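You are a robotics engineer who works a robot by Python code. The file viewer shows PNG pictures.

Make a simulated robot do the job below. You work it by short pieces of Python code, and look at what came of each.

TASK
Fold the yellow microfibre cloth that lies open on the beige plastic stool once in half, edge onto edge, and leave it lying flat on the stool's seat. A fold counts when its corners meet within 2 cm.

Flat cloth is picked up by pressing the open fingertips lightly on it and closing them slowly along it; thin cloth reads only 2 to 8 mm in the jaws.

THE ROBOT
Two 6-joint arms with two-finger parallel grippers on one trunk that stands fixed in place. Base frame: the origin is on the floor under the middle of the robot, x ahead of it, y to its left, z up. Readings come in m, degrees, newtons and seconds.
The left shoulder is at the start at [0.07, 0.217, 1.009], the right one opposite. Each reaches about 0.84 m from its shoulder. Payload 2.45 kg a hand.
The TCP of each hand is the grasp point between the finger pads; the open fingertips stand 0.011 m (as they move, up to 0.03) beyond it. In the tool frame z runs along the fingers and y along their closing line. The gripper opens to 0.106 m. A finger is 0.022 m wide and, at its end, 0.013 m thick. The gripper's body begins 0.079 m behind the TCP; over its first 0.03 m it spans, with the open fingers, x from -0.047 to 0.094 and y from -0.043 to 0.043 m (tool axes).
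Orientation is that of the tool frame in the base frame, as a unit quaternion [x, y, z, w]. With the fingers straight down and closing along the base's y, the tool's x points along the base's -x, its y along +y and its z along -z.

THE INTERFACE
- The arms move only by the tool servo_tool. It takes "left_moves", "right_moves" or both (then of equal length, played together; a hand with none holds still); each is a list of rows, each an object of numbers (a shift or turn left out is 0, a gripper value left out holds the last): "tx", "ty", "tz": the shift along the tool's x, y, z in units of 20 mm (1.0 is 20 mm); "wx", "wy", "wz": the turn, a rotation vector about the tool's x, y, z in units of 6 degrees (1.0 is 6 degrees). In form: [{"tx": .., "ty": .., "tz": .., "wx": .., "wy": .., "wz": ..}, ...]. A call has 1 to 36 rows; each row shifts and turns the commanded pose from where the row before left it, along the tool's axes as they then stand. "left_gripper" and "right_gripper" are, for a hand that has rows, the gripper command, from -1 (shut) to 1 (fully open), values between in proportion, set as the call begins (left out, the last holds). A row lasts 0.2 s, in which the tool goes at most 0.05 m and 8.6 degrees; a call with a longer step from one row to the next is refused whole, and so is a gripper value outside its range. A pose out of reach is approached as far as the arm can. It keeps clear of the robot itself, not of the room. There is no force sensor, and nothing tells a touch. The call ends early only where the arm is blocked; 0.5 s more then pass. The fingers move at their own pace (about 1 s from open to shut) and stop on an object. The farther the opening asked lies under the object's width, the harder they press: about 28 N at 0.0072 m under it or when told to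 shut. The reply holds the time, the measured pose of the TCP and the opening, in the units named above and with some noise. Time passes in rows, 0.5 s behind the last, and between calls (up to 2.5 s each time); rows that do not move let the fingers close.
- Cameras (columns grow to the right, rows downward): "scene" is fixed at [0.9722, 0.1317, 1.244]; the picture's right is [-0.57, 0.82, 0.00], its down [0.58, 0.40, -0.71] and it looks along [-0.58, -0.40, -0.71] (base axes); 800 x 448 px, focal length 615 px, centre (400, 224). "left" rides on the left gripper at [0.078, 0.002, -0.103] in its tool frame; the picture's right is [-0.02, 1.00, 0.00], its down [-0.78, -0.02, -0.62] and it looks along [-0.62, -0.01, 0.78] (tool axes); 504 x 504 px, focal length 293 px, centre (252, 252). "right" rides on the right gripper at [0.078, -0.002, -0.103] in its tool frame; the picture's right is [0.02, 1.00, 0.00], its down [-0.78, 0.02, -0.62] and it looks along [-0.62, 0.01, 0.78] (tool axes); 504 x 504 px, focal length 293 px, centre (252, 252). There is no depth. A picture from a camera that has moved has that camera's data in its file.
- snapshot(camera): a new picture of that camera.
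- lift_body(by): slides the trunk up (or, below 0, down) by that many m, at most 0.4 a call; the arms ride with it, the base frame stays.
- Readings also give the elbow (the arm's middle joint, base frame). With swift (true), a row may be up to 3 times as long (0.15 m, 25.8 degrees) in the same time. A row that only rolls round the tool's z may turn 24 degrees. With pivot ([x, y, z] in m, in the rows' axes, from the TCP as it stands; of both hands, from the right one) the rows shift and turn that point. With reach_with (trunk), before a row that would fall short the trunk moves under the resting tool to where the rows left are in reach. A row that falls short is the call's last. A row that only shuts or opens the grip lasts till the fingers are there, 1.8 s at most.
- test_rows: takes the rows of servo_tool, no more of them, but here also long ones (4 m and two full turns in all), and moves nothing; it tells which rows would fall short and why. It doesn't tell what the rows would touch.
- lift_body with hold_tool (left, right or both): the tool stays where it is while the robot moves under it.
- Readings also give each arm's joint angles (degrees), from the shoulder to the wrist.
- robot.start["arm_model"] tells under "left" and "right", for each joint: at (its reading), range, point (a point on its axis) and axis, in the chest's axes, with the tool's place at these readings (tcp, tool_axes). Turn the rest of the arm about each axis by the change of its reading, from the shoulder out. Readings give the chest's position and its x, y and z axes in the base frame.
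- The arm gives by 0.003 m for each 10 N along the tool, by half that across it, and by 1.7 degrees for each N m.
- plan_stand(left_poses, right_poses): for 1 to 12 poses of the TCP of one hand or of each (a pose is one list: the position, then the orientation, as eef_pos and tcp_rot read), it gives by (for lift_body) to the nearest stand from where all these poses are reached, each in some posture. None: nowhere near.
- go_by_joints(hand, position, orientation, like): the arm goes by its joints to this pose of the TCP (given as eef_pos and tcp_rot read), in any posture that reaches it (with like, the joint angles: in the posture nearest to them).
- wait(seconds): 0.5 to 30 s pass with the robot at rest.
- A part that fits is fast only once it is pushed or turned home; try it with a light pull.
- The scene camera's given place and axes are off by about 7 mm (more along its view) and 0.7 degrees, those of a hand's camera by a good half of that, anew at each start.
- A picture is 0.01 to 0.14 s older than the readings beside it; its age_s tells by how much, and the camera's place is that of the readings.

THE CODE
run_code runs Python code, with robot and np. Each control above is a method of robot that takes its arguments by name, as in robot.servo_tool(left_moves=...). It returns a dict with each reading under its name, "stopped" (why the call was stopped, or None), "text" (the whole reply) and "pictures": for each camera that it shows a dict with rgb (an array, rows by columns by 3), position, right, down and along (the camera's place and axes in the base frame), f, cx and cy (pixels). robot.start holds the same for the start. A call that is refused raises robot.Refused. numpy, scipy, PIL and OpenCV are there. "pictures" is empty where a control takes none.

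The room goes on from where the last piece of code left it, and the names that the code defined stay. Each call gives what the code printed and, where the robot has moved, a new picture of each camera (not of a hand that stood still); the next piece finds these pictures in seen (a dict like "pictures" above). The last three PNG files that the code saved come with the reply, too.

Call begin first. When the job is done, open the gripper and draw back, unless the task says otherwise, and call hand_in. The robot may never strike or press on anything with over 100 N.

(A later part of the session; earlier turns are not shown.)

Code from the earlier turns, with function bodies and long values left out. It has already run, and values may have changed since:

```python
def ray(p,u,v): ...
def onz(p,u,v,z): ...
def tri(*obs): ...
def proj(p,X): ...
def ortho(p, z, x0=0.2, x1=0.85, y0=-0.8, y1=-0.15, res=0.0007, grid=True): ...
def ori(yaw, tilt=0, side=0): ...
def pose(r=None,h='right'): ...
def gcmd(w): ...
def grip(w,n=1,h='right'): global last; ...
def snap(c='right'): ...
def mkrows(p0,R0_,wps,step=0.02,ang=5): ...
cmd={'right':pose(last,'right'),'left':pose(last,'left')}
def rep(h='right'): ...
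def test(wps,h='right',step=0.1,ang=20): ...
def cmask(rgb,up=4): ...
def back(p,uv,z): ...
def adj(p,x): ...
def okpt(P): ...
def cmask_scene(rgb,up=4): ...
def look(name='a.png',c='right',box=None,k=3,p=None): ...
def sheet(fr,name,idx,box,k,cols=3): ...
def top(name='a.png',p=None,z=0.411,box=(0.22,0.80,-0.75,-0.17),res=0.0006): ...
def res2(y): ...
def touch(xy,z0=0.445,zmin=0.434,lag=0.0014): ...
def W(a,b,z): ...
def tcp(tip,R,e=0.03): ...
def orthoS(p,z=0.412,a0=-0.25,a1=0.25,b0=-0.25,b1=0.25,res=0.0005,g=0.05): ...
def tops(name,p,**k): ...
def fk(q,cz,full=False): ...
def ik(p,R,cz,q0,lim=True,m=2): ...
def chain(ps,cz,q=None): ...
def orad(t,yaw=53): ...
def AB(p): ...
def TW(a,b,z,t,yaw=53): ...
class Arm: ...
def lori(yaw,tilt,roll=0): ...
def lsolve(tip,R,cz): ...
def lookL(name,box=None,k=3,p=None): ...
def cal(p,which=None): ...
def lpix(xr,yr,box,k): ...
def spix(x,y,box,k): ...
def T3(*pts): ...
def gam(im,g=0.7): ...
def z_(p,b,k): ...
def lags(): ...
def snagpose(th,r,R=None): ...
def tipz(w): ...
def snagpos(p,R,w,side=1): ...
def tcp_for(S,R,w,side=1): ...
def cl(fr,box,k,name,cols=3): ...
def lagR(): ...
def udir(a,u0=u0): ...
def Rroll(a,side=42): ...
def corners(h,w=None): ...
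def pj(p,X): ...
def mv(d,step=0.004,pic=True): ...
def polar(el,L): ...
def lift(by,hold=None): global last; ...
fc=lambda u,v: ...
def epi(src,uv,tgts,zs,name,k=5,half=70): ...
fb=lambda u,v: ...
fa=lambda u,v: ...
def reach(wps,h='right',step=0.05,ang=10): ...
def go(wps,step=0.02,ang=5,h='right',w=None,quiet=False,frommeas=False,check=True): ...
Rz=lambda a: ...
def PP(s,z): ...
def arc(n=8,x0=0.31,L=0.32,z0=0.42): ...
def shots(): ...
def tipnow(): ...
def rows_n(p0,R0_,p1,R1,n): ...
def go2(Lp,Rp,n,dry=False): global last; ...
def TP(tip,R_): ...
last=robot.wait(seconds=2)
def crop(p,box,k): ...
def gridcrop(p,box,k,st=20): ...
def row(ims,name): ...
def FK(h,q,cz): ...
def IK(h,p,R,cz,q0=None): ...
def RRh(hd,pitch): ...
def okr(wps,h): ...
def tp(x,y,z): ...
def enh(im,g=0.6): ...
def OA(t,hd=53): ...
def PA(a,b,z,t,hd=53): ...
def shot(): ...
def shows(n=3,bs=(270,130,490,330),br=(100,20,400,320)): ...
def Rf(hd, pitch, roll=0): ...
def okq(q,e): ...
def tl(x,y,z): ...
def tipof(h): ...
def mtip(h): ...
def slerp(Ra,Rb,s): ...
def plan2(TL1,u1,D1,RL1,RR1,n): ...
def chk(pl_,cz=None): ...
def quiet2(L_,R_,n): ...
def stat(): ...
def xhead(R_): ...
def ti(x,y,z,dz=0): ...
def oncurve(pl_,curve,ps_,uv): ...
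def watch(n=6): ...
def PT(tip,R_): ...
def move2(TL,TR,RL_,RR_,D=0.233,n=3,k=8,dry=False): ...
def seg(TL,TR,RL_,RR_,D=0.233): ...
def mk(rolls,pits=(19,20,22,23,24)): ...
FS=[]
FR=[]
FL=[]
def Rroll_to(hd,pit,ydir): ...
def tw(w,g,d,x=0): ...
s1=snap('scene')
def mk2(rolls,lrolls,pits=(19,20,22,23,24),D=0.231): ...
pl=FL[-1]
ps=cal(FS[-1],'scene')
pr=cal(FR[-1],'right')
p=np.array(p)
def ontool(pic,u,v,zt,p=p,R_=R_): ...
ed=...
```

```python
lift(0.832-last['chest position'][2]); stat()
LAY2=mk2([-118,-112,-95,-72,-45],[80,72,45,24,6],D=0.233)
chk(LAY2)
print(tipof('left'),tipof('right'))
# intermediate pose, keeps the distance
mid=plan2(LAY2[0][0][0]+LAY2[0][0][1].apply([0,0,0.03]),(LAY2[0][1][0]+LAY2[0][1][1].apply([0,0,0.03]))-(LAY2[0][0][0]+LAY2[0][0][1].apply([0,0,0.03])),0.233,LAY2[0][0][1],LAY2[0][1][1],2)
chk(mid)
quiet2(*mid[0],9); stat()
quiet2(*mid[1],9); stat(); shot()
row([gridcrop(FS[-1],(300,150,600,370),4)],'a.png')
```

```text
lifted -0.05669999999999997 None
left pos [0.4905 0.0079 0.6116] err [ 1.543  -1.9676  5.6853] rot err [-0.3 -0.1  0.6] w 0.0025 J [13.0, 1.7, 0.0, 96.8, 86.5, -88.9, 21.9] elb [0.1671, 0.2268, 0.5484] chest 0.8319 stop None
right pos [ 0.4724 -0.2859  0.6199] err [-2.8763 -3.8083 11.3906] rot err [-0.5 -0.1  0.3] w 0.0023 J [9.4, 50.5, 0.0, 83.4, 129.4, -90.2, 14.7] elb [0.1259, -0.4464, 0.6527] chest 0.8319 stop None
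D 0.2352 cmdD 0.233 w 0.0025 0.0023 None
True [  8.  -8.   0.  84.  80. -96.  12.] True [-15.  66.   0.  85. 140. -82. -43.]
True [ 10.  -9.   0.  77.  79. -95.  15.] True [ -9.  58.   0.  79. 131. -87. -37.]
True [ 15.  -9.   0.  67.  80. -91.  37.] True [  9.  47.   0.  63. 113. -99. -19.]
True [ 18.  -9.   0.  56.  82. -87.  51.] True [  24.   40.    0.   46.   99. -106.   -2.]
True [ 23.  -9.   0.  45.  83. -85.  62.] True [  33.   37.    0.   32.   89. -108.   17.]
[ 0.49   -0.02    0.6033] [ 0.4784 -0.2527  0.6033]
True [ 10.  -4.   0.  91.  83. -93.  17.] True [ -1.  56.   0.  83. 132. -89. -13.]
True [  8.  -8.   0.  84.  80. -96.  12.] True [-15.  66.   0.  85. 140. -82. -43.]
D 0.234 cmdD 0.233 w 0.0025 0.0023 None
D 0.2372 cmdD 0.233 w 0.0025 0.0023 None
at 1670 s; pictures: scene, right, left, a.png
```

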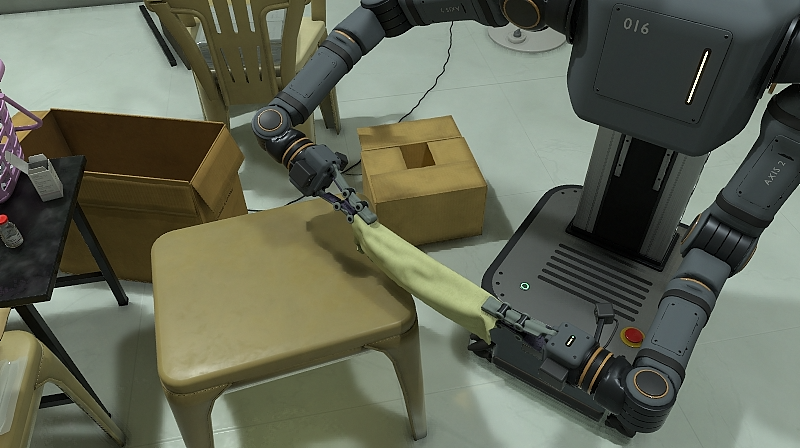

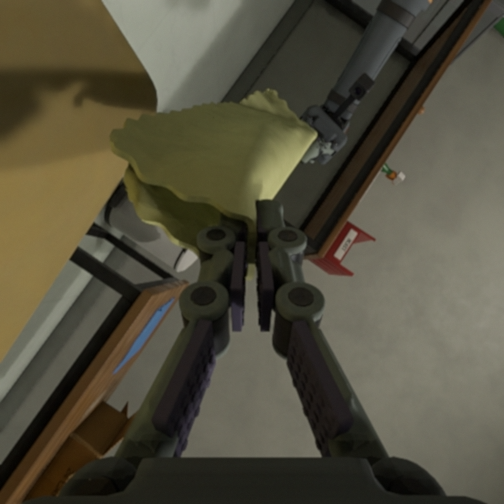

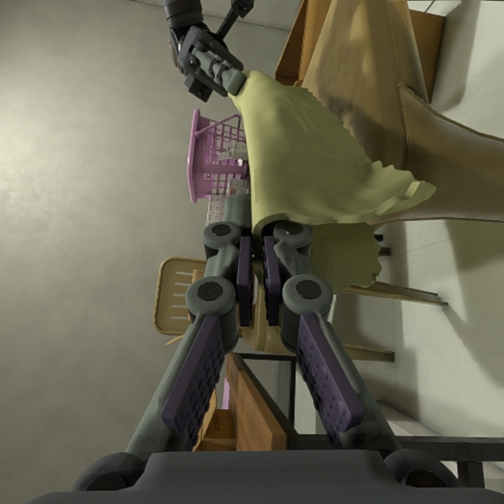

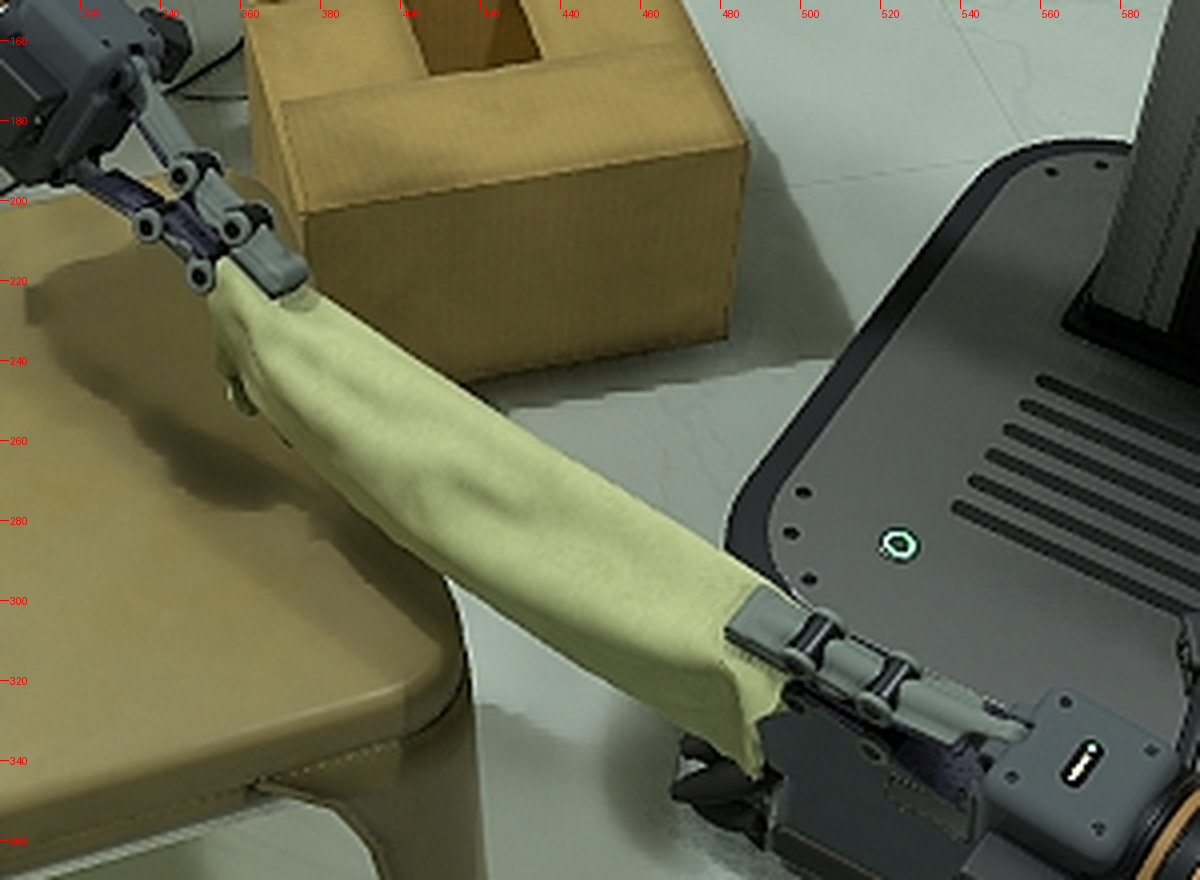

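```python
for k in (1,2):
    quiet2(*LAY2[k],9); stat()
shot()
row([gridcrop(FS[-1],(280,170,580,390),4)],'a.png')
```

```text
D 0.2378 cmdD 0.233 w 0.0025 0.0023 None
D 0.2343 cmdD 0.233 w 0.0025 0.0023 None
at 1674 s; pictures: scene, right, left, a.png
```

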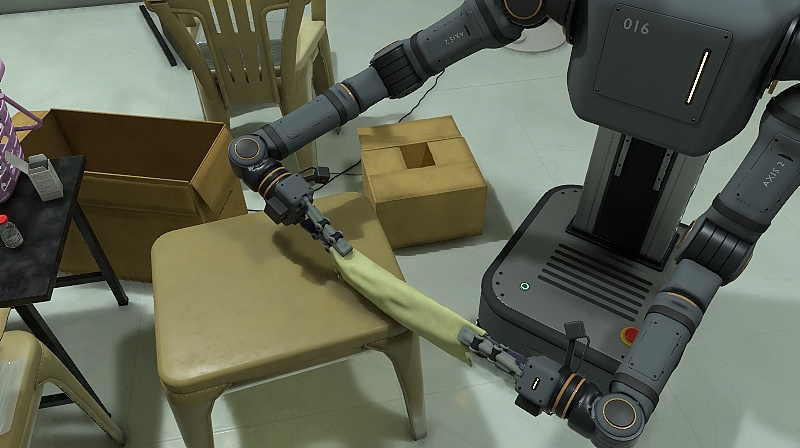

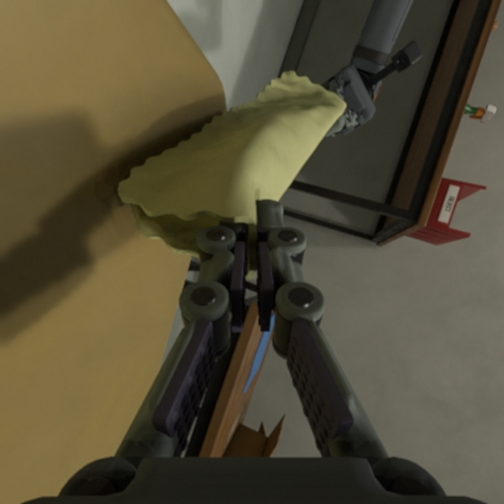

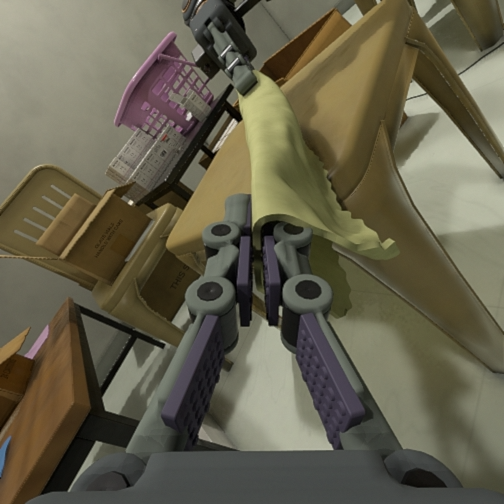

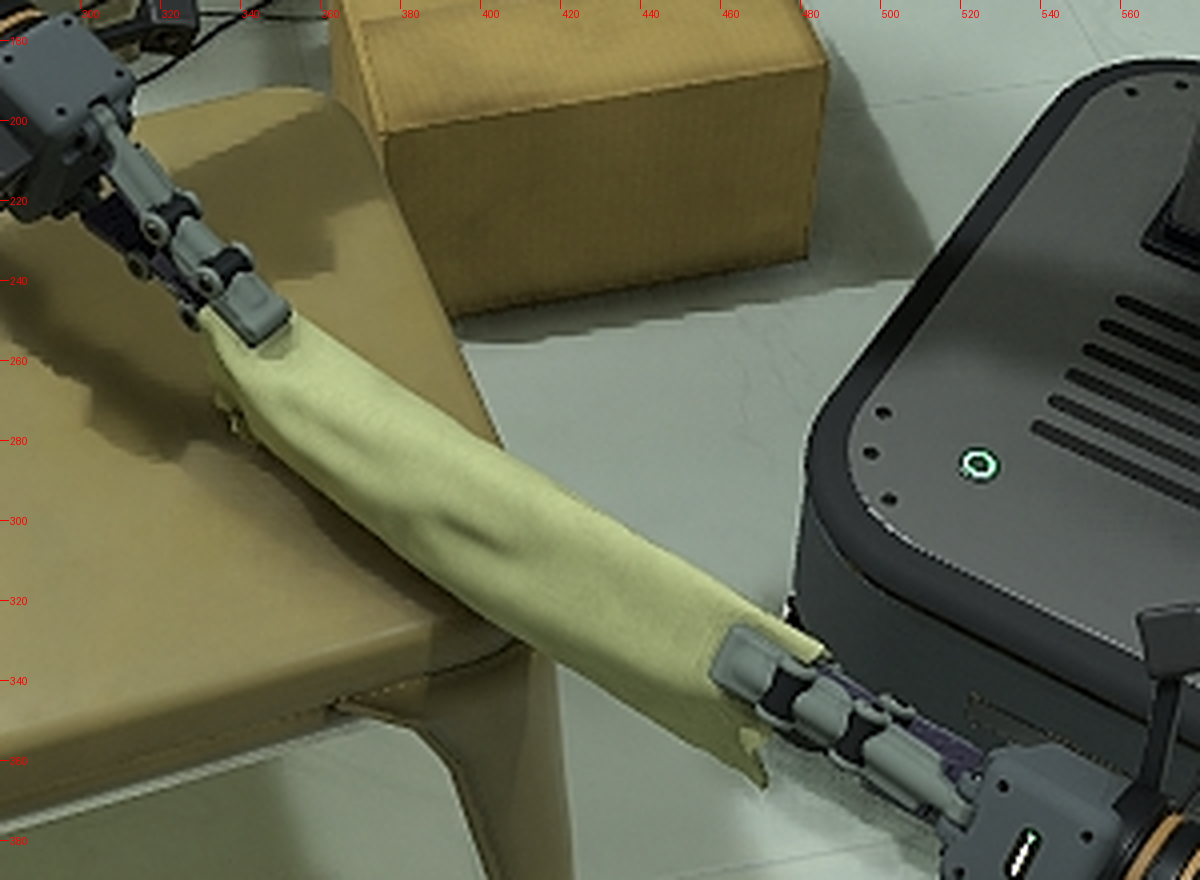

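```python
LAY2=mk2([-118,-112,-95,-72,-45],[80,72,45,28,10],D=0.234)
for k in (3,4):
    quiet2(*LAY2[k],9); stat()
shot()
row([gridcrop(FS[-1],(260,220,520,420),5)],'a.png')
row([gridcrop(FL[-1],(180,30,430,360),3),gridcrop(FR[-1],(70,30,370,330),3)],'b.png')
```

```text
D 0.2368 cmdD 0.234 w 0.0025 0.0023 None
D 0.2383 cmdD 0.234 w 0.0025 0.0023 None
at 1679 s; pictures: scene, right, left, a.png, b.png
```

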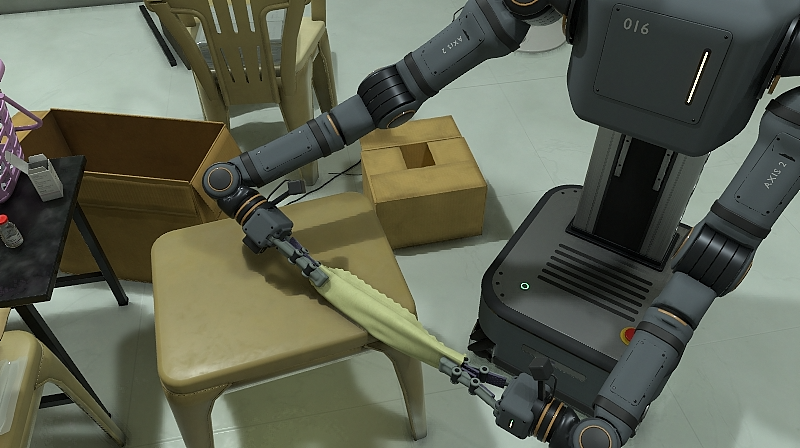

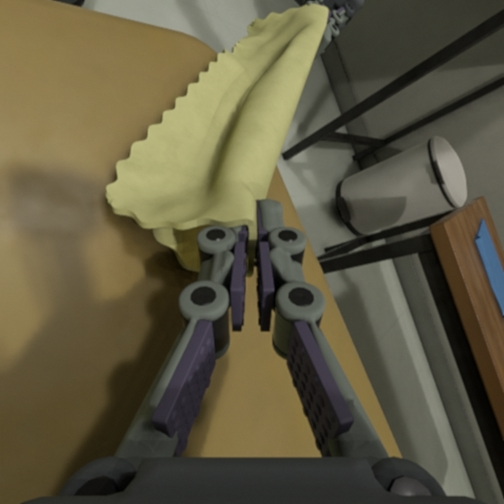

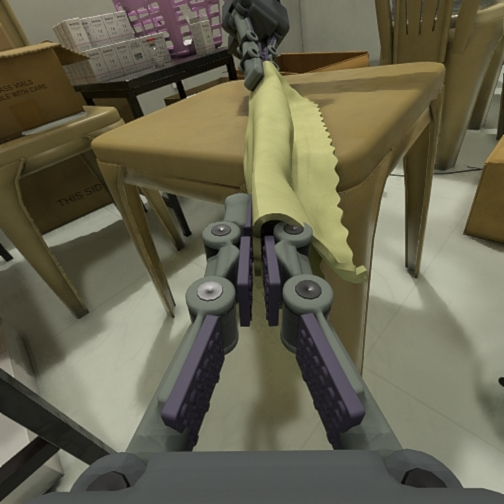

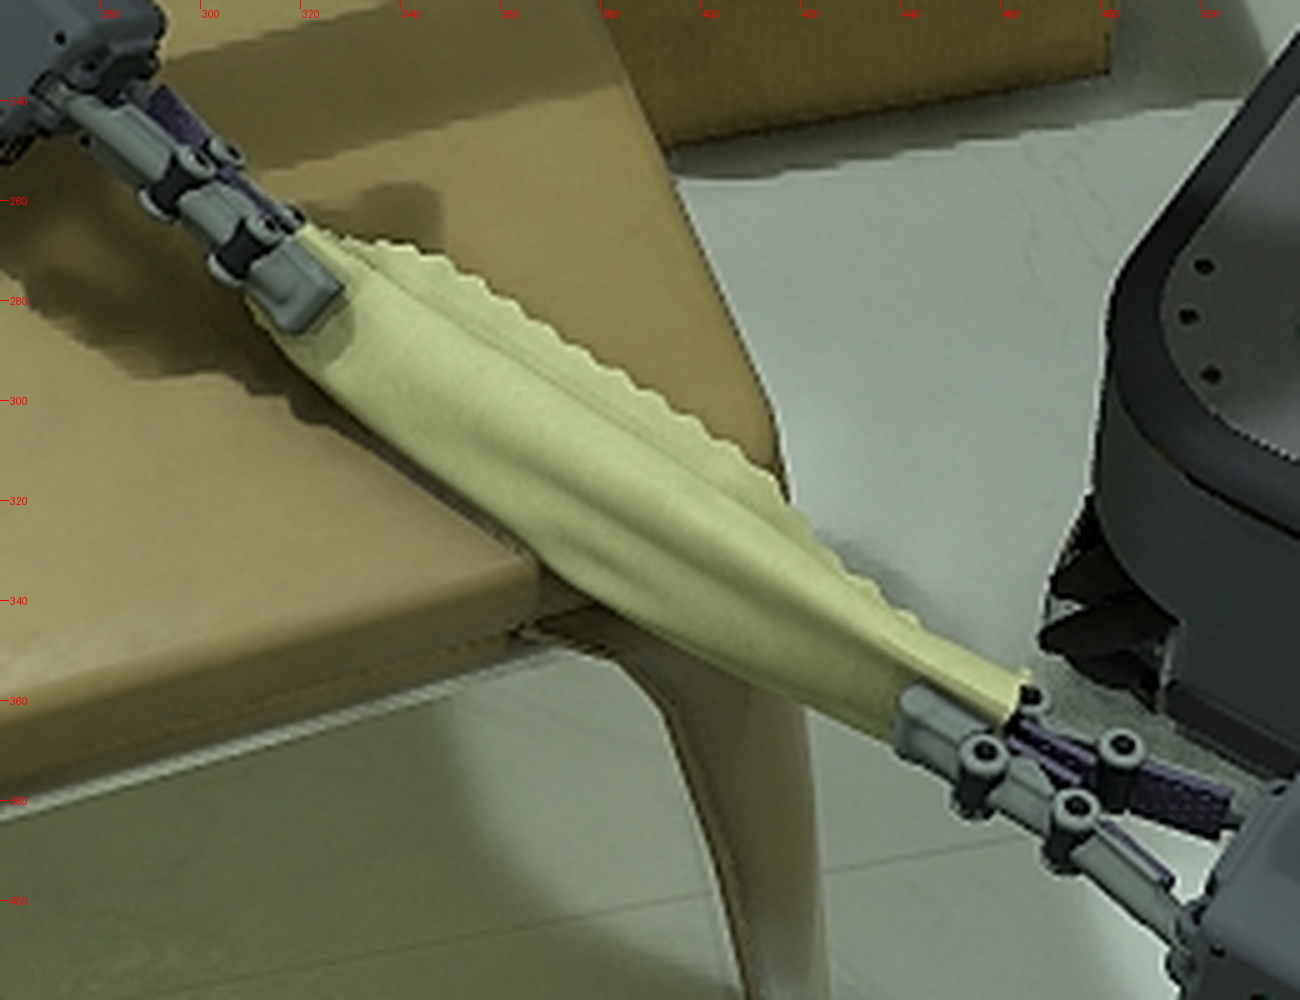

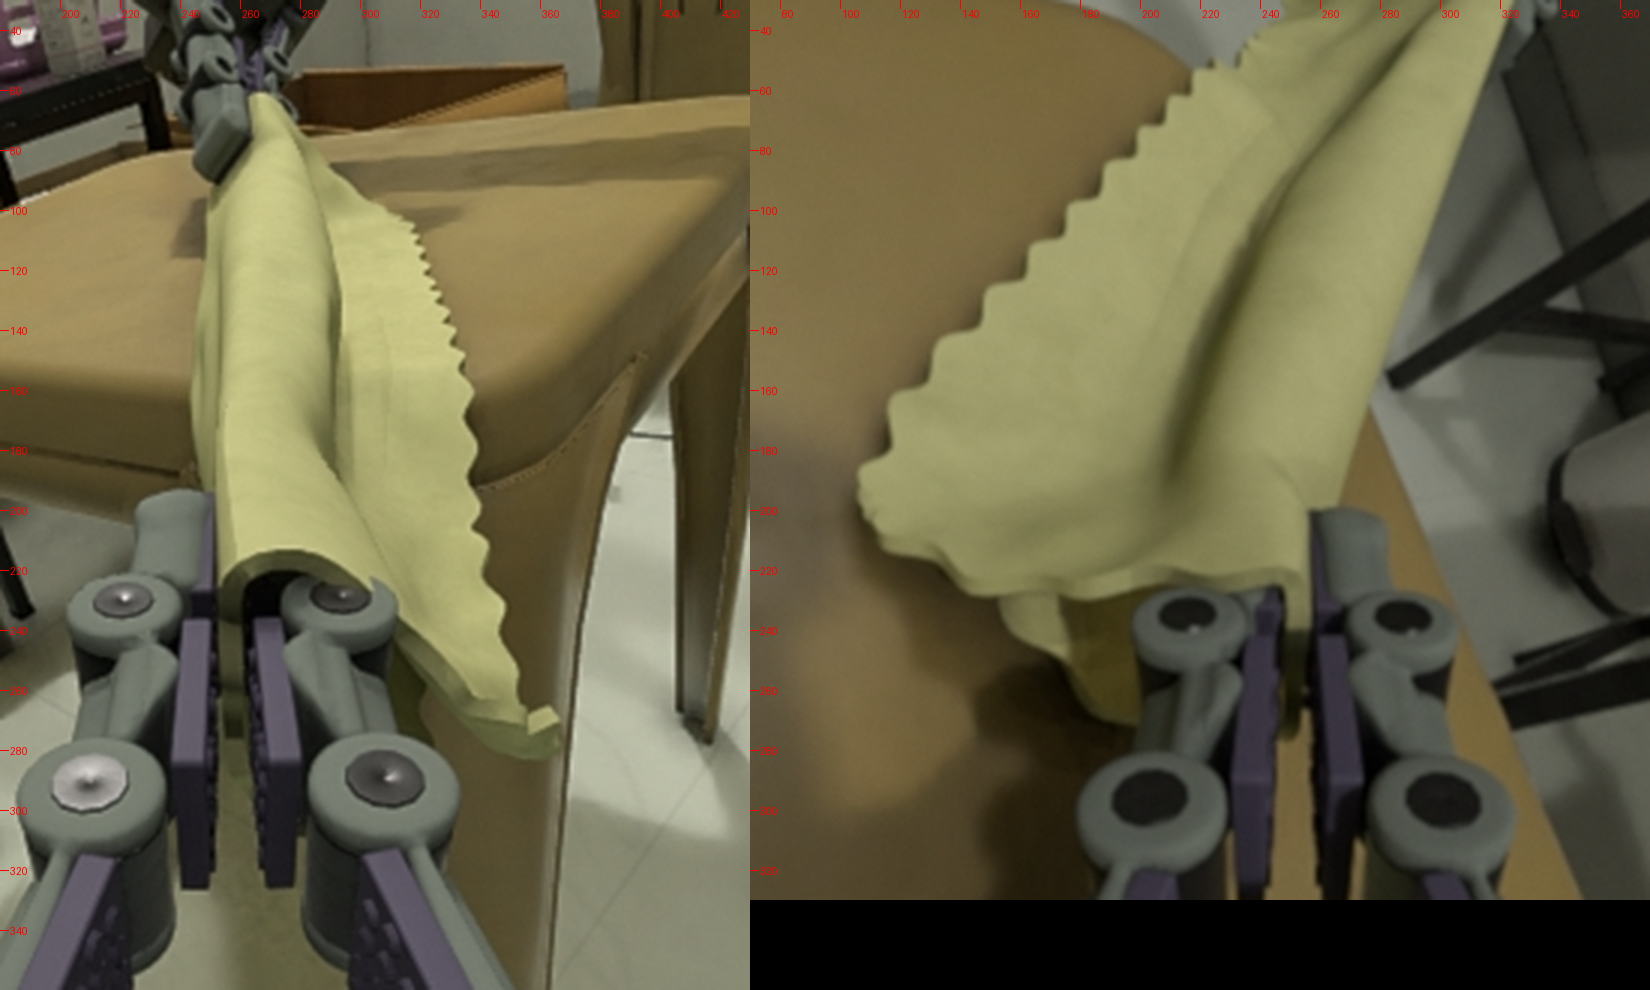

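```python
pos=np.array(FR[-1]['position'])
for i,p in enumerate(FR):
    d=np.linalg.norm(np.array(p['position'])-pos)
    if d<0.25: print(i,round(d,3),np.round(p['position'],3))
print(len(FR),len(FS),len(FL))
```

```text
0 0.096 [ 0.369 -0.522  0.542]
1 0.133 [ 0.34  -0.547  0.541]
2 0.166 [ 0.321 -0.574  0.54 ]
6 0.175 [ 0.387 -0.373  0.705]
7 0.174 [ 0.386 -0.377  0.706]
8 0.113 [ 0.312 -0.443  0.539]
9 0.074 [ 0.355 -0.453  0.527]
10 0.0 [ 0.425 -0.445  0.55 ]
11 11 11
at 1679 s; pictures: none, as the robot has not moved
```

```python
row([enh(gridcrop(FR[i],(70,120,290,320),3)) for i in (0,2,10)],'a.png')
```

```text
at 1679 s; pictures: a.png
```

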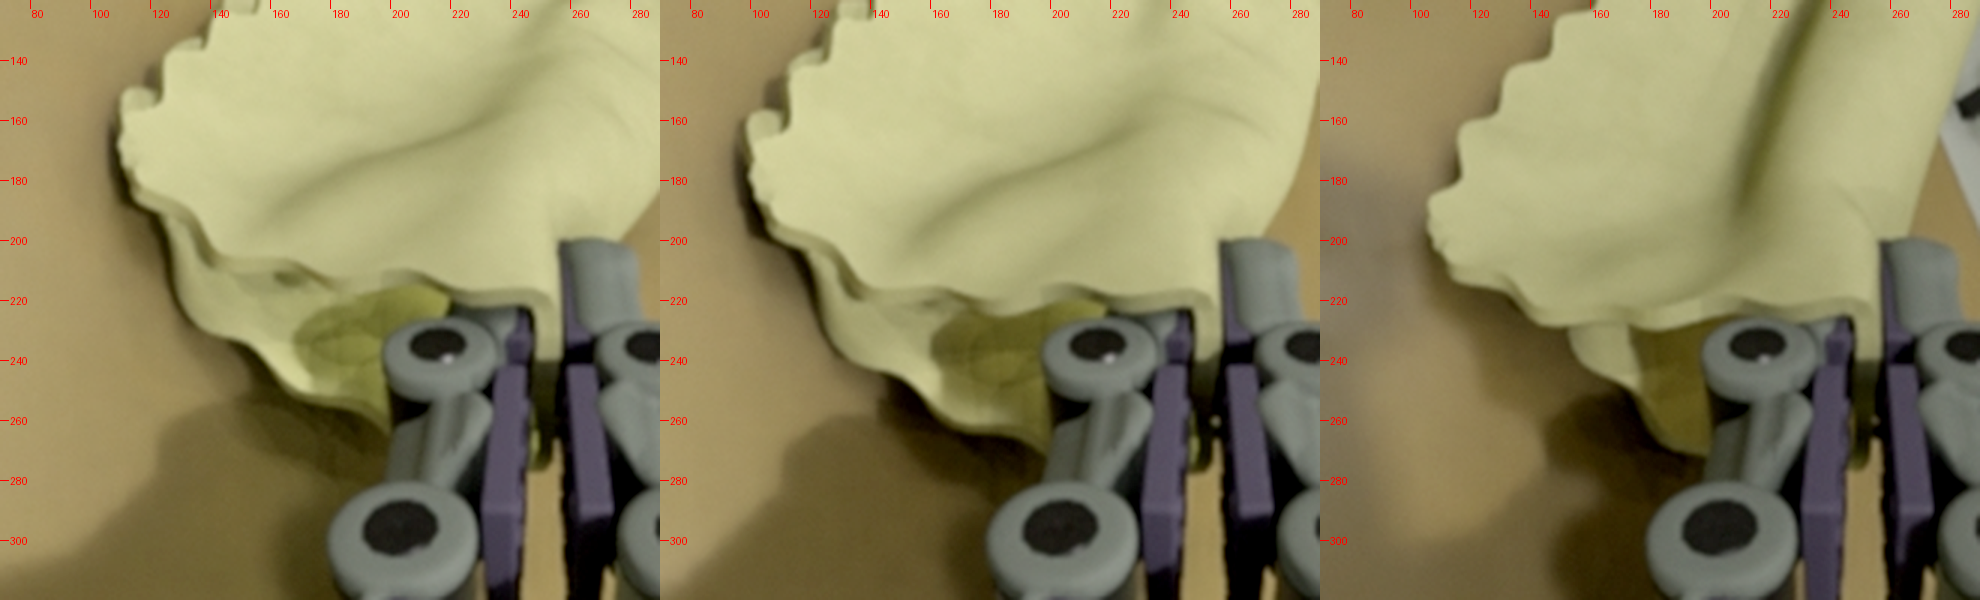

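```python
ps=cal(FS[-1],'scene'); pr=cal(FR[-1],'right'); pl=FL[-1]
print(mtip('left'),mtip('right'))
for uv in [(368,333),(345,314),(320,293)]: print('bulge',onz(ps,*uv,0.418).round(3))
for uv in [(340,268),(360,279),(380,293),(400,305),(414,317)]: print('top edge',onz(ps,*uv,0.416).round(3))
for uv in [(108,192),(116,162),(147,125),(175,98),(200,72)]: print('top edge R',onz(pr,*uv,0.416).round(3))
for uv in [(155,238),(180,260),(197,270)]: print('K1 edge',onz(pr,*uv,0.415).round(3))
```

```text
[ 0.4987 -0.1131  0.4323] [ 0.4862 -0.3506  0.4465]
bulge [ 0.517 -0.245  0.418]
bulge [ 0.507 -0.3    0.418]
bulge [ 0.496 -0.363  0.418]
top edge [ 0.43  -0.37   0.416]
top edge [ 0.431 -0.325  0.416]
top edge [ 0.437 -0.278  0.416]
top edge [ 0.44  -0.235  0.416]
top edge [ 0.448 -0.201  0.416]
top edge R [ 0.433 -0.364  0.416]
top edge R [ 0.429 -0.349  0.416]
top edge R [ 0.43  -0.319  0.416]
top edge R [ 0.434 -0.289  0.416]
top edge R [ 0.437 -0.254  0.416]
K1 edge [ 0.46  -0.37   0.415]
K1 edge [ 0.476 -0.373  0.415]
K1 edge [ 0.486 -0.373  0.415]
at 1679 s; pictures: none, as the robot has not moved
```

```python
grip(0.010,1,'left'); print(last['left_gripper_width'])
RL5=cmd['left'][1]
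quiet2(PT(tipof('left')+np.array([0.0,0.038,0.0]),RL5),PT((0.486,-0.362,0.436),Rf(82,24,-45)),8); stat(); shot()
row([gridcrop(FS[-1],(260,220,520,420),5)],'a.png')
row([gridcrop(FL[-1],(180,30,430,360),3),gridcrop(FR[-1],(70,30,370,330),3)],'b.png')
```

```text
0.0105
D 0.2928 cmdD 0.2883 w 0.0105 0.0023 None
at 1683 s; pictures: scene, right, left, a.png, b.png
```

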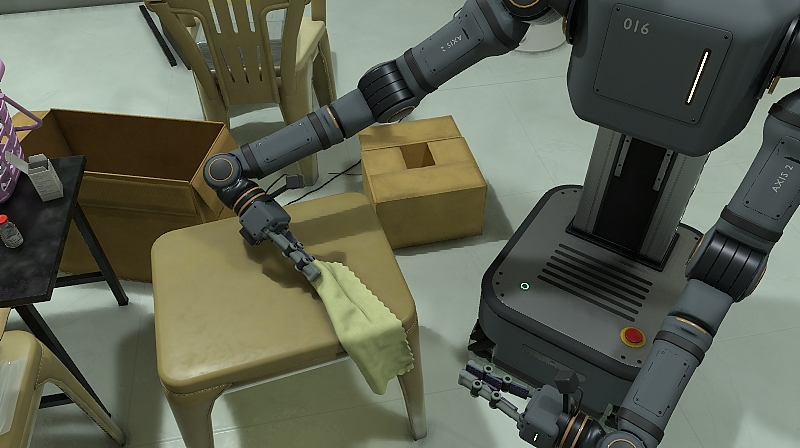

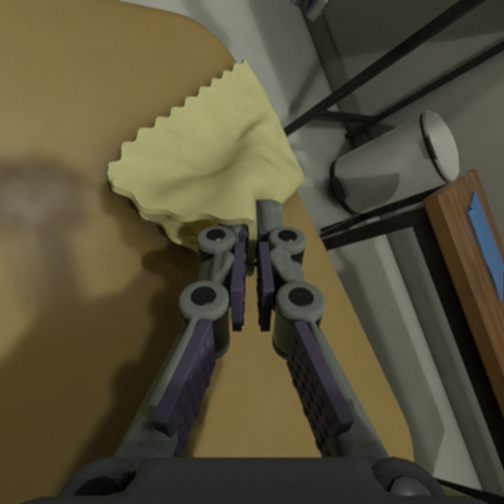

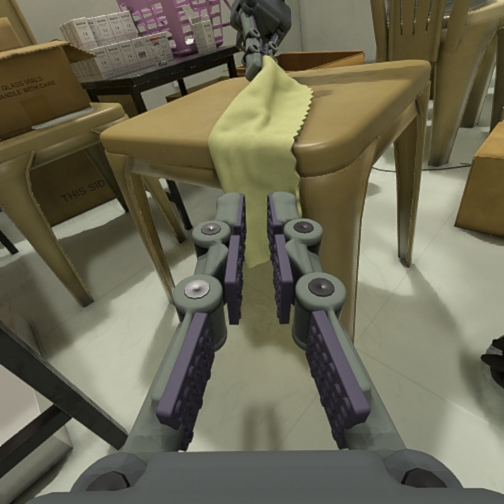

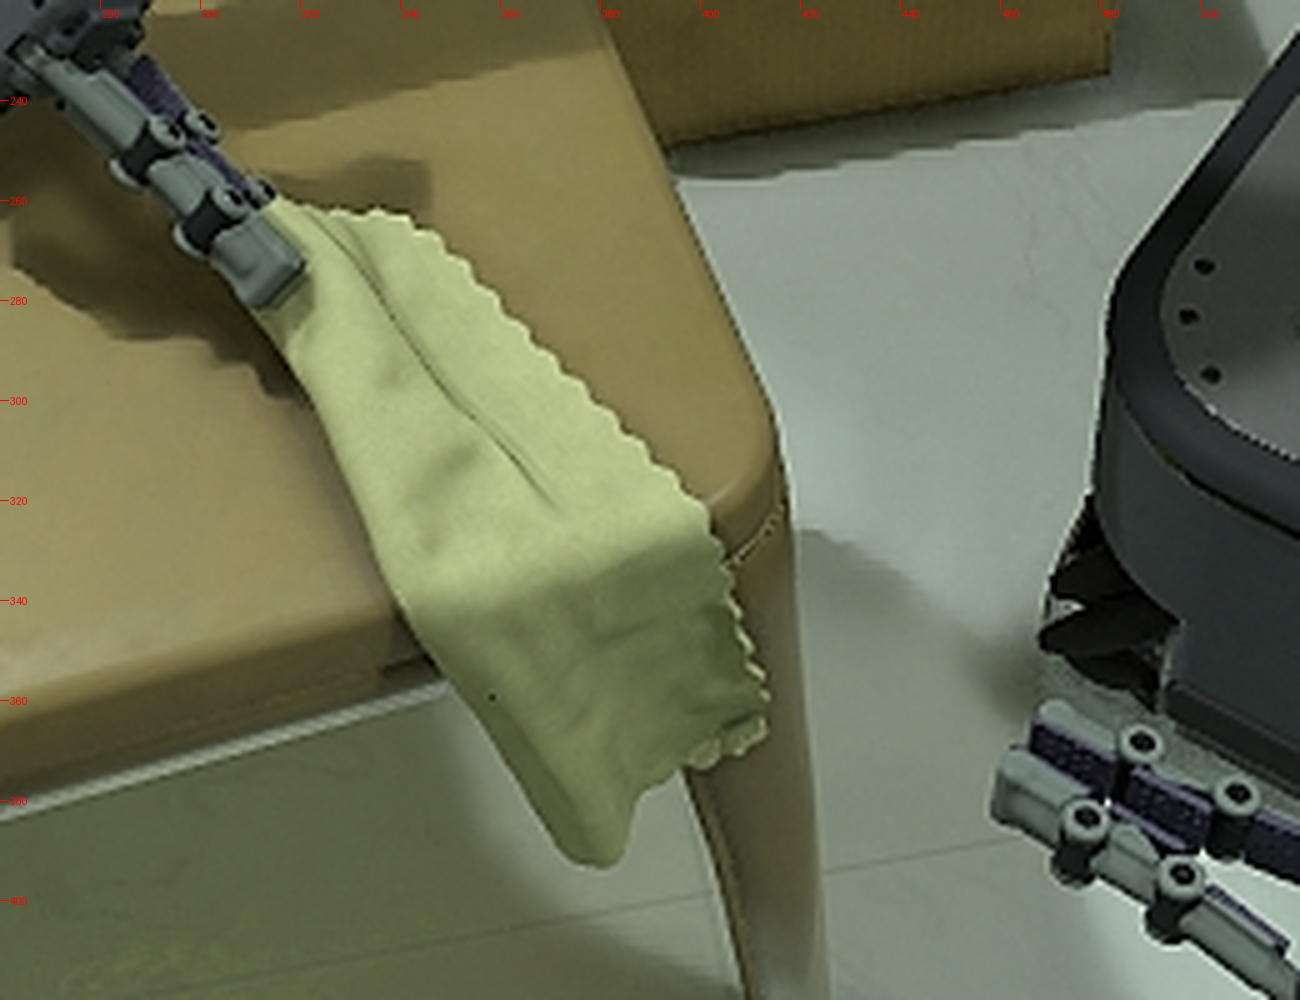

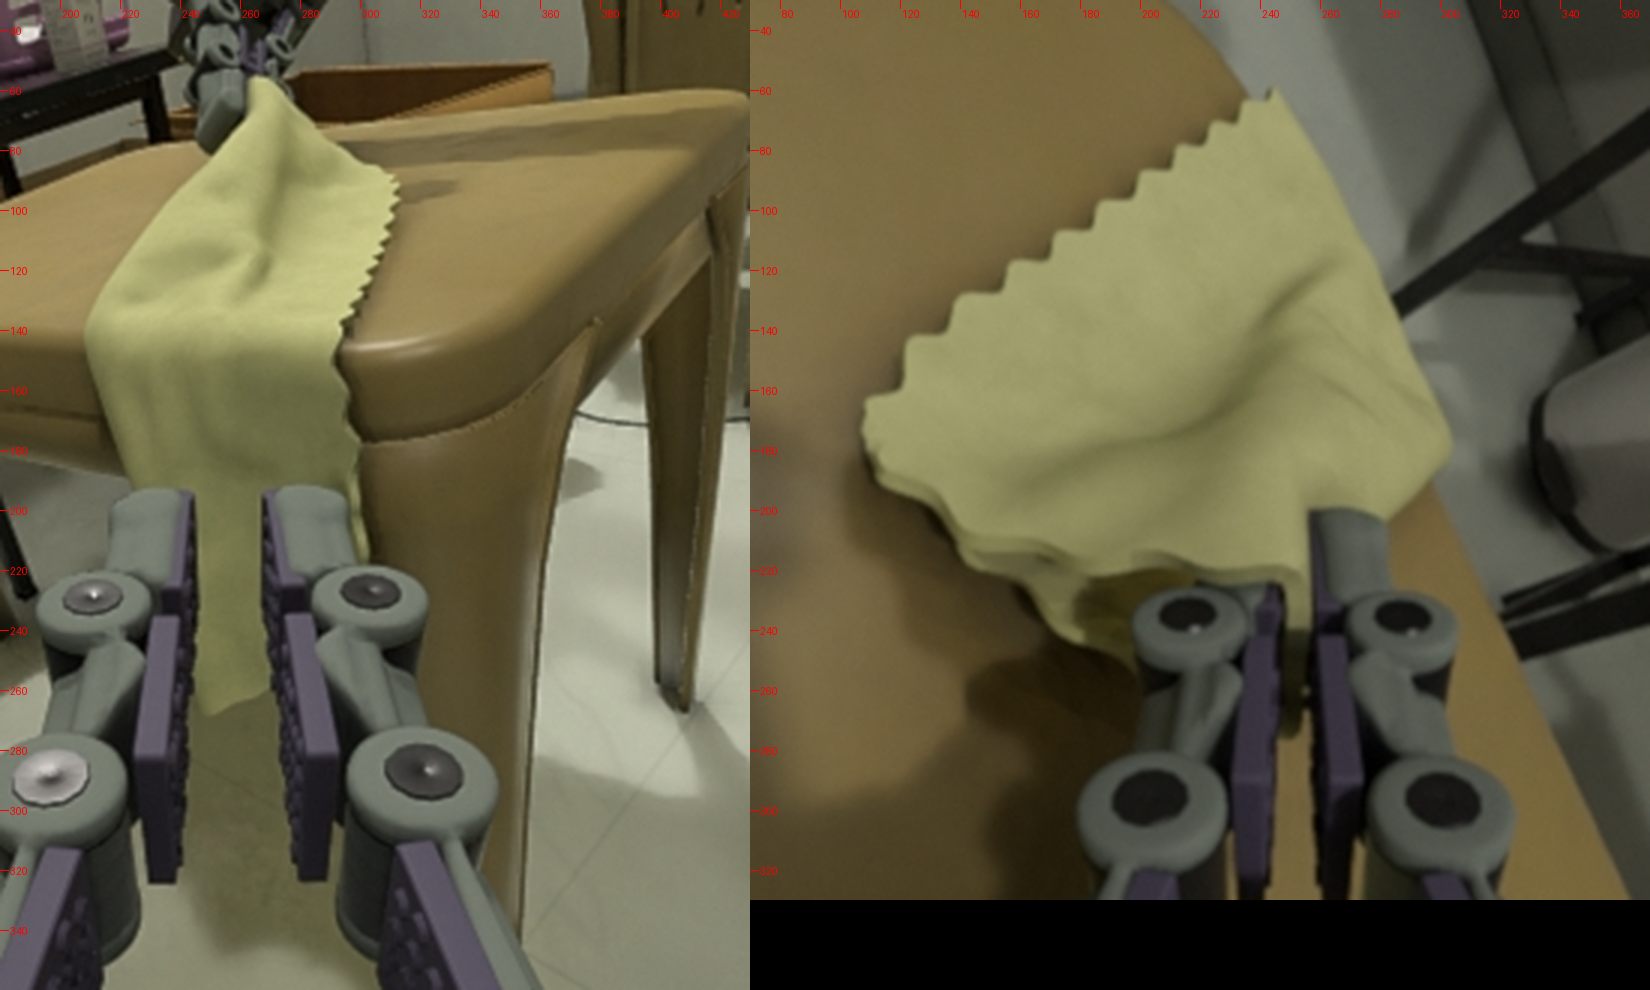

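```python
quiet2(PT((0.50,-0.03,0.50),Rf(-93,5,5)),PT((0.483,-0.41,0.436),Rf(74,23,-45)),12); stat()
go([PT((0.50,0.02,0.60),Rf(-95,10,-10))],h='left',quiet=True)
lift(-0.03,'right'); shot()
row([gridcrop(FS[-1],(240,200,460,400),5)],'a.png')
```

```text
D 0.3869 cmdD 0.3857 w 0.0105 0.0023 None
lifted -0.026700000000000057 None
left pos [0.5045 0.0477 0.5806] err [ 1.9251 -1.7318  2.0906] rot err [-0.1 -0.2  0.7] w 0.0105 J [21.5, 7.8, 0.0, 87.8, 89.7, -97.5, 118.2] elb [0.205, 0.2568, 0.5401] chest 0.8039 stop None
right pos [ 0.4754 -0.4411  0.4604] err [ 0.0118 -4.5546 12.6781] rot err [-0.7 -0.2  0.7] w 0.0023 J [23.0, 48.4, 0.0, 42.1, 107.2, -102.2, 26.3] elb [0.1748, -0.4366, 0.6317] chest 0.8039 stop None
at 1691 s; pictures: scene, right, left, a.png
```

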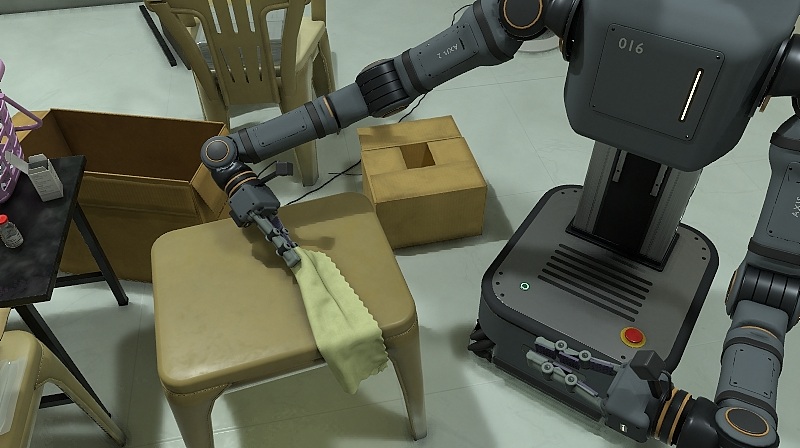

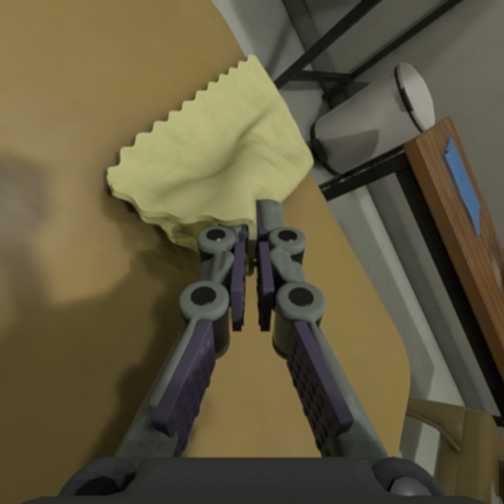

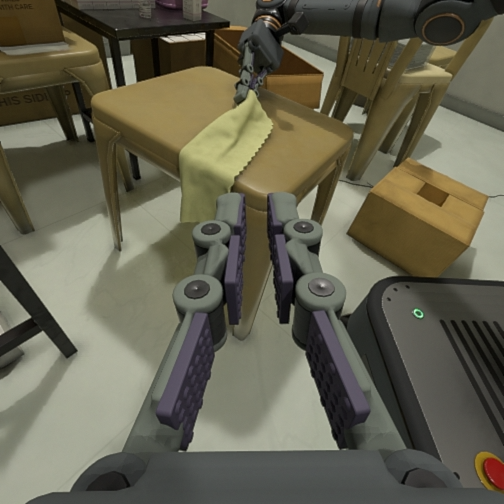

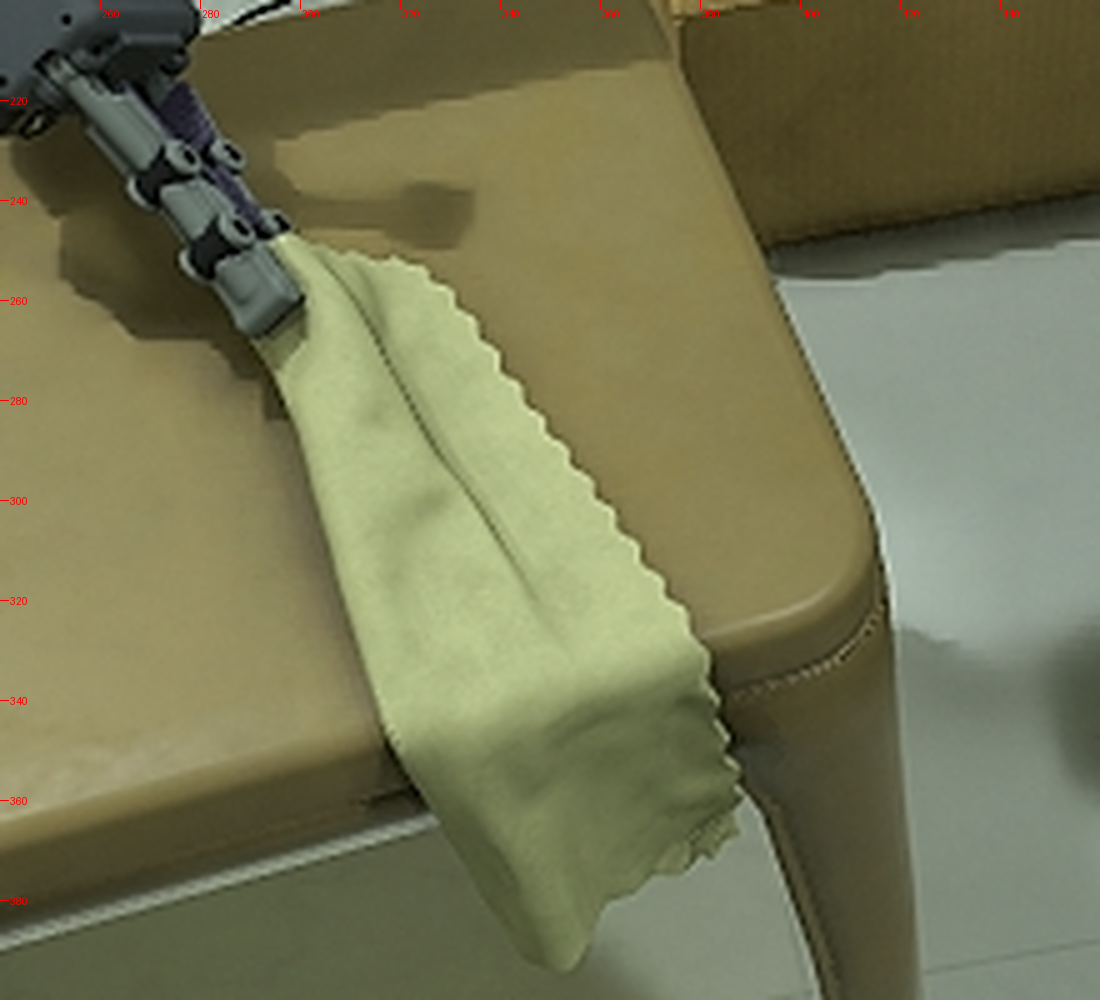

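```python
go([PT(W(-0.04,-0.02,.436),Rf(66,22,-45)),PT(W(-0.035,-0.06,.435),Rf(60,21,-45))],step=0.006,ang=2,quiet=True); stat()
s1=snap('scene')
go([PT(W(-0.03,-0.095,.434),Rf(57,21,-45)),PT(W(-0.03,-0.12,0.432),Rf(55,21,-45))],step=0.006,ang=2,quiet=True); stat()
print(mtip('right'),AB(mtip('right')))
shot()
row([gridcrop(s1,(240,190,420,390),4),gridcrop(FS[-1],(240,190,420,390),4)],'a.png')
```

```text
Traceback (most recent call last):
  File "code255", line 1, in <module>
    go([PT(W(-0.04,-0.02,.436),Rf(66,22,-45)),PT(W(-0.035,-0.06,.435),Rf(60,21,-45))],step=0.006,ang=2,quiet=True); stat()
    ~~^^^^^^^^^^^^^^^^^^^^^^^^^^^^^^^^^^^^^^^^^^^^^^^^^^^^^^^^^^^^^^^^^^^^^^^^^^^^^^^^^^^^^^^^^^^^^^^^^^^^^^^^^^^^
  File "code99", line 15, in go
    cmd[h]=pose(last,h); raise RuntimeError('short %.3f '%e+last['text'])
                         ^^^^^^^^^^^^^^^^^^^^^^^^^^^^^^^^^^^^^^^^^^^^^^^^
RuntimeError: short 0.014 clock: 1694.0
left_eef_pos: [0.5047, 0.0485, 0.5775]
left_tcp_rot: [0.567, -0.514, 0.395, 0.507]
left_gripper_width: 0.0105
left_joint angles: [21.5, 7.8, 0.0, 87.7, 89.7, -97.5, 118.0]
left_elbow: [0.205, 0.2568, 0.5401]
right_eef_pos: [0.4264, -0.5106, 0.4591]
right_tcp_rot: [0.5, 0.659, 0.558, -0.072]
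right_gripper_width: 0.0023
right_joint angles: [3.4, 59.5, 0.0, 45.7, 131.4, -91.8, 24.2]
right_elbow: [0.1111, -0.4723, 0.6525]
right joints allow a turn about the tool's z of: [140.0, -190.0]
trunk travel left (down, up): [-0.275, 0.665]
chest position: [0.0026, -0.0018, 0.8039]
chest axes: [[1.0, 0.0, -0.0024], [0.0, 1.0, 0.0015], [0.0024, -0.0015, 1.0]]
at 1694 s; pictures: scene, right
```

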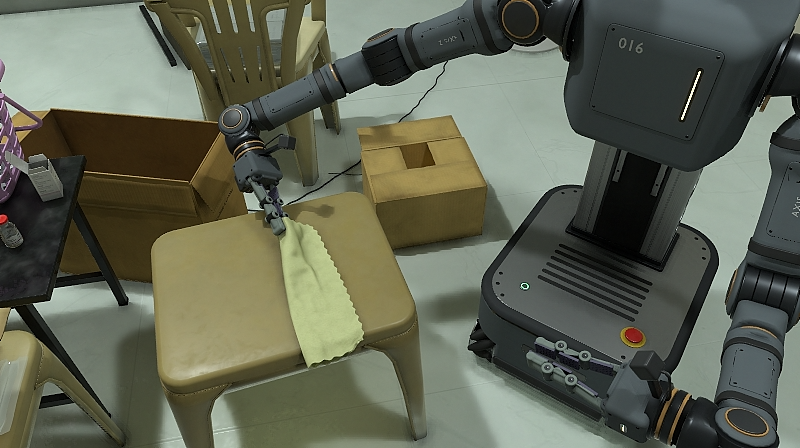

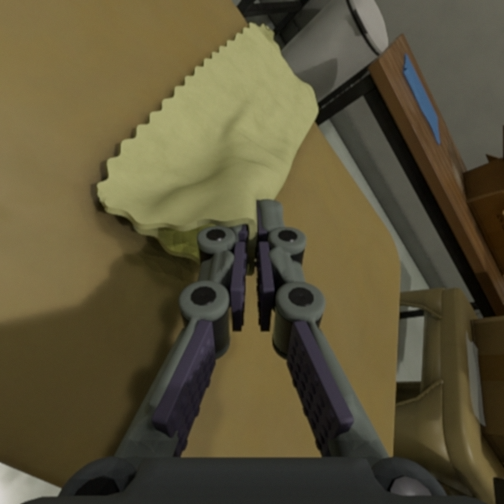

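```python
last=robot.wait(seconds=0.5)
cmd['right']=pose(last,'right'); cmd['left']=pose(last,'left')
print(mtip('right'),AB(mtip('right')))
s1=snap('scene')
go([PT(W(-0.03,-0.095,.443),Rf(57,21,-45)),PT(W(-0.03,-0.12,0.440),Rf(55,21,-45))],step=0.006,ang=2,quiet=True); stat()
print(mtip('right'),AB(mtip('right')))
shot()
row([gridcrop(s1,(240,190,420,390),4),gridcrop(FS[-1],(240,190,420,390),4)],'a.png')
```

```text
[ 0.4401 -0.4865  0.4481] [-0.0329 -0.0642]
D 0.5757 cmdD 0.5751 w 0.0105 0.0023 None
[ 0.4107 -0.5336  0.4397] [-0.028  -0.1195]
at 1697 s; pictures: scene, right, a.png
```

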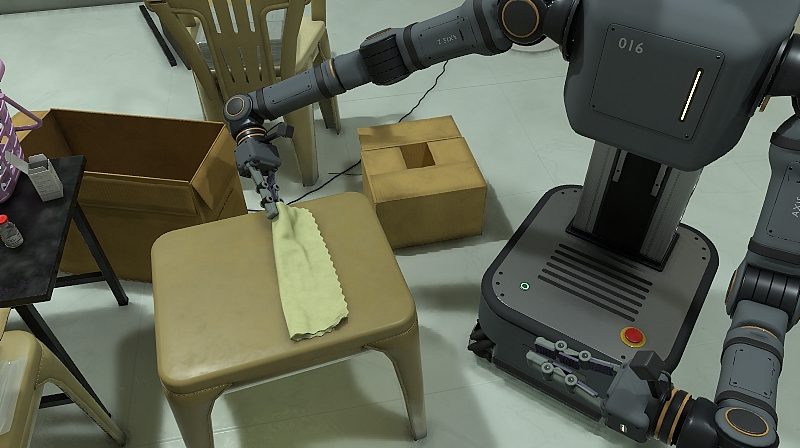

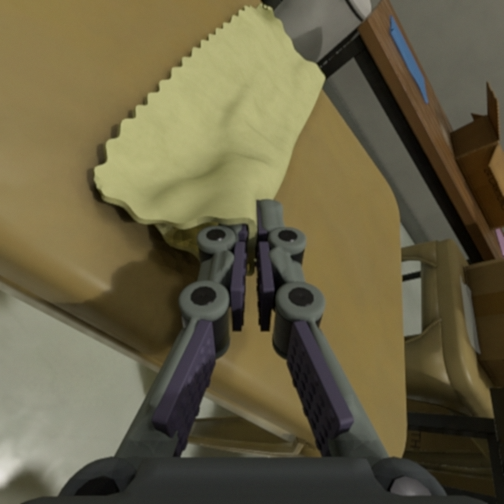

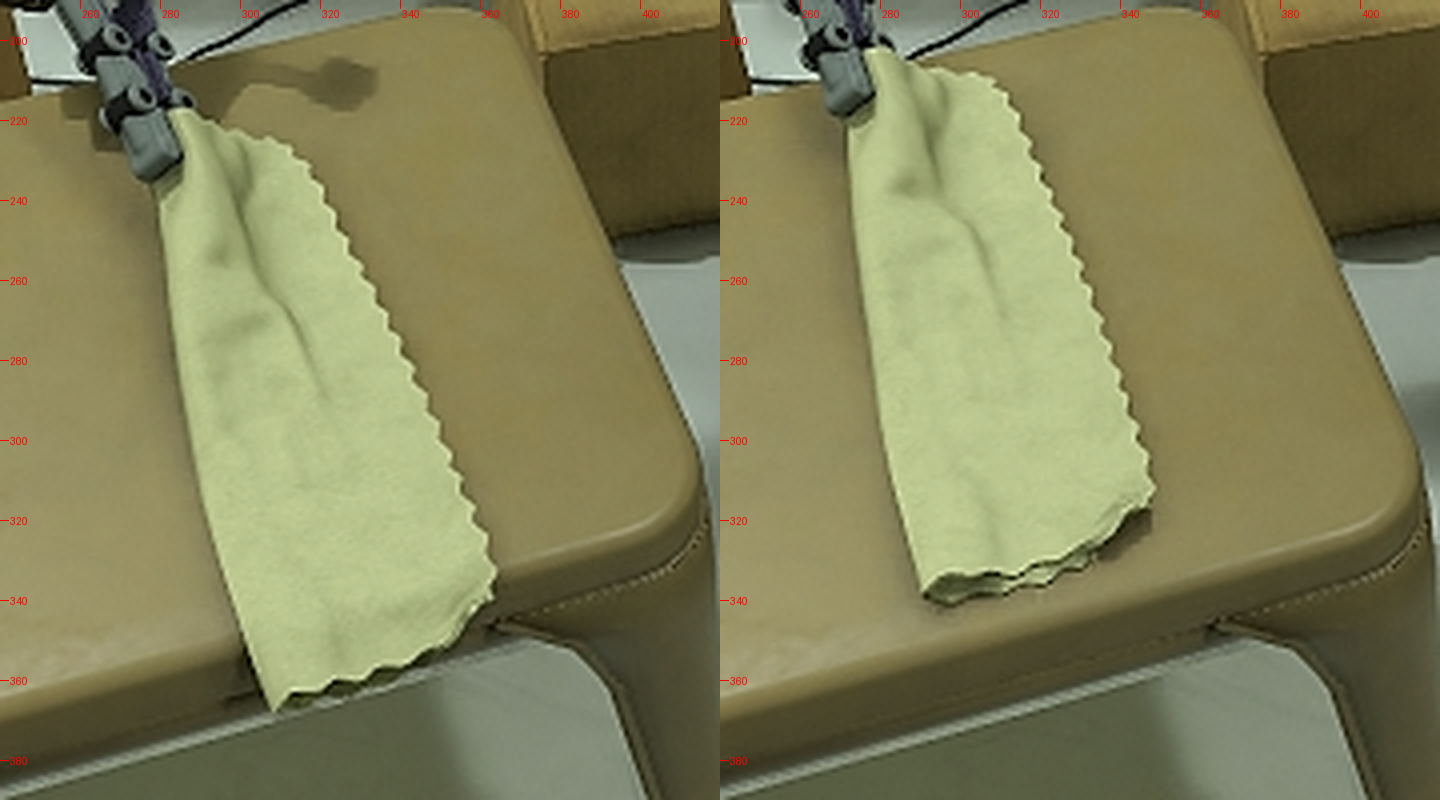

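```python
tgt=PT((0.52,-0.075,0.50),Rf(-95,10,0))
print(reach([tgt],'left'))
go([tgt],h='left',quiet=True); rep('left'); shot()
row([enh(gridcrop(FL[-1],(140,60,340,200),7))],'a.png')
row([enh(gridcrop(FS[-1],(280,290,360,350),14))],'b.png')
```

```text
every row is in reach
left pos [ 0.521  -0.0455  0.5081] err [-1.5749  0.0682  2.8906] rot err [-0.3 -0.2 -0.1] w 0.0105 J [23.4, -6.5, 0.0, 72.2, 74.7, -93.9, 94.8] elb [0.2151, 0.1822, 0.5448] chest 0.804 stop None
at 1699 s; pictures: scene, left, a.png, b.png
```

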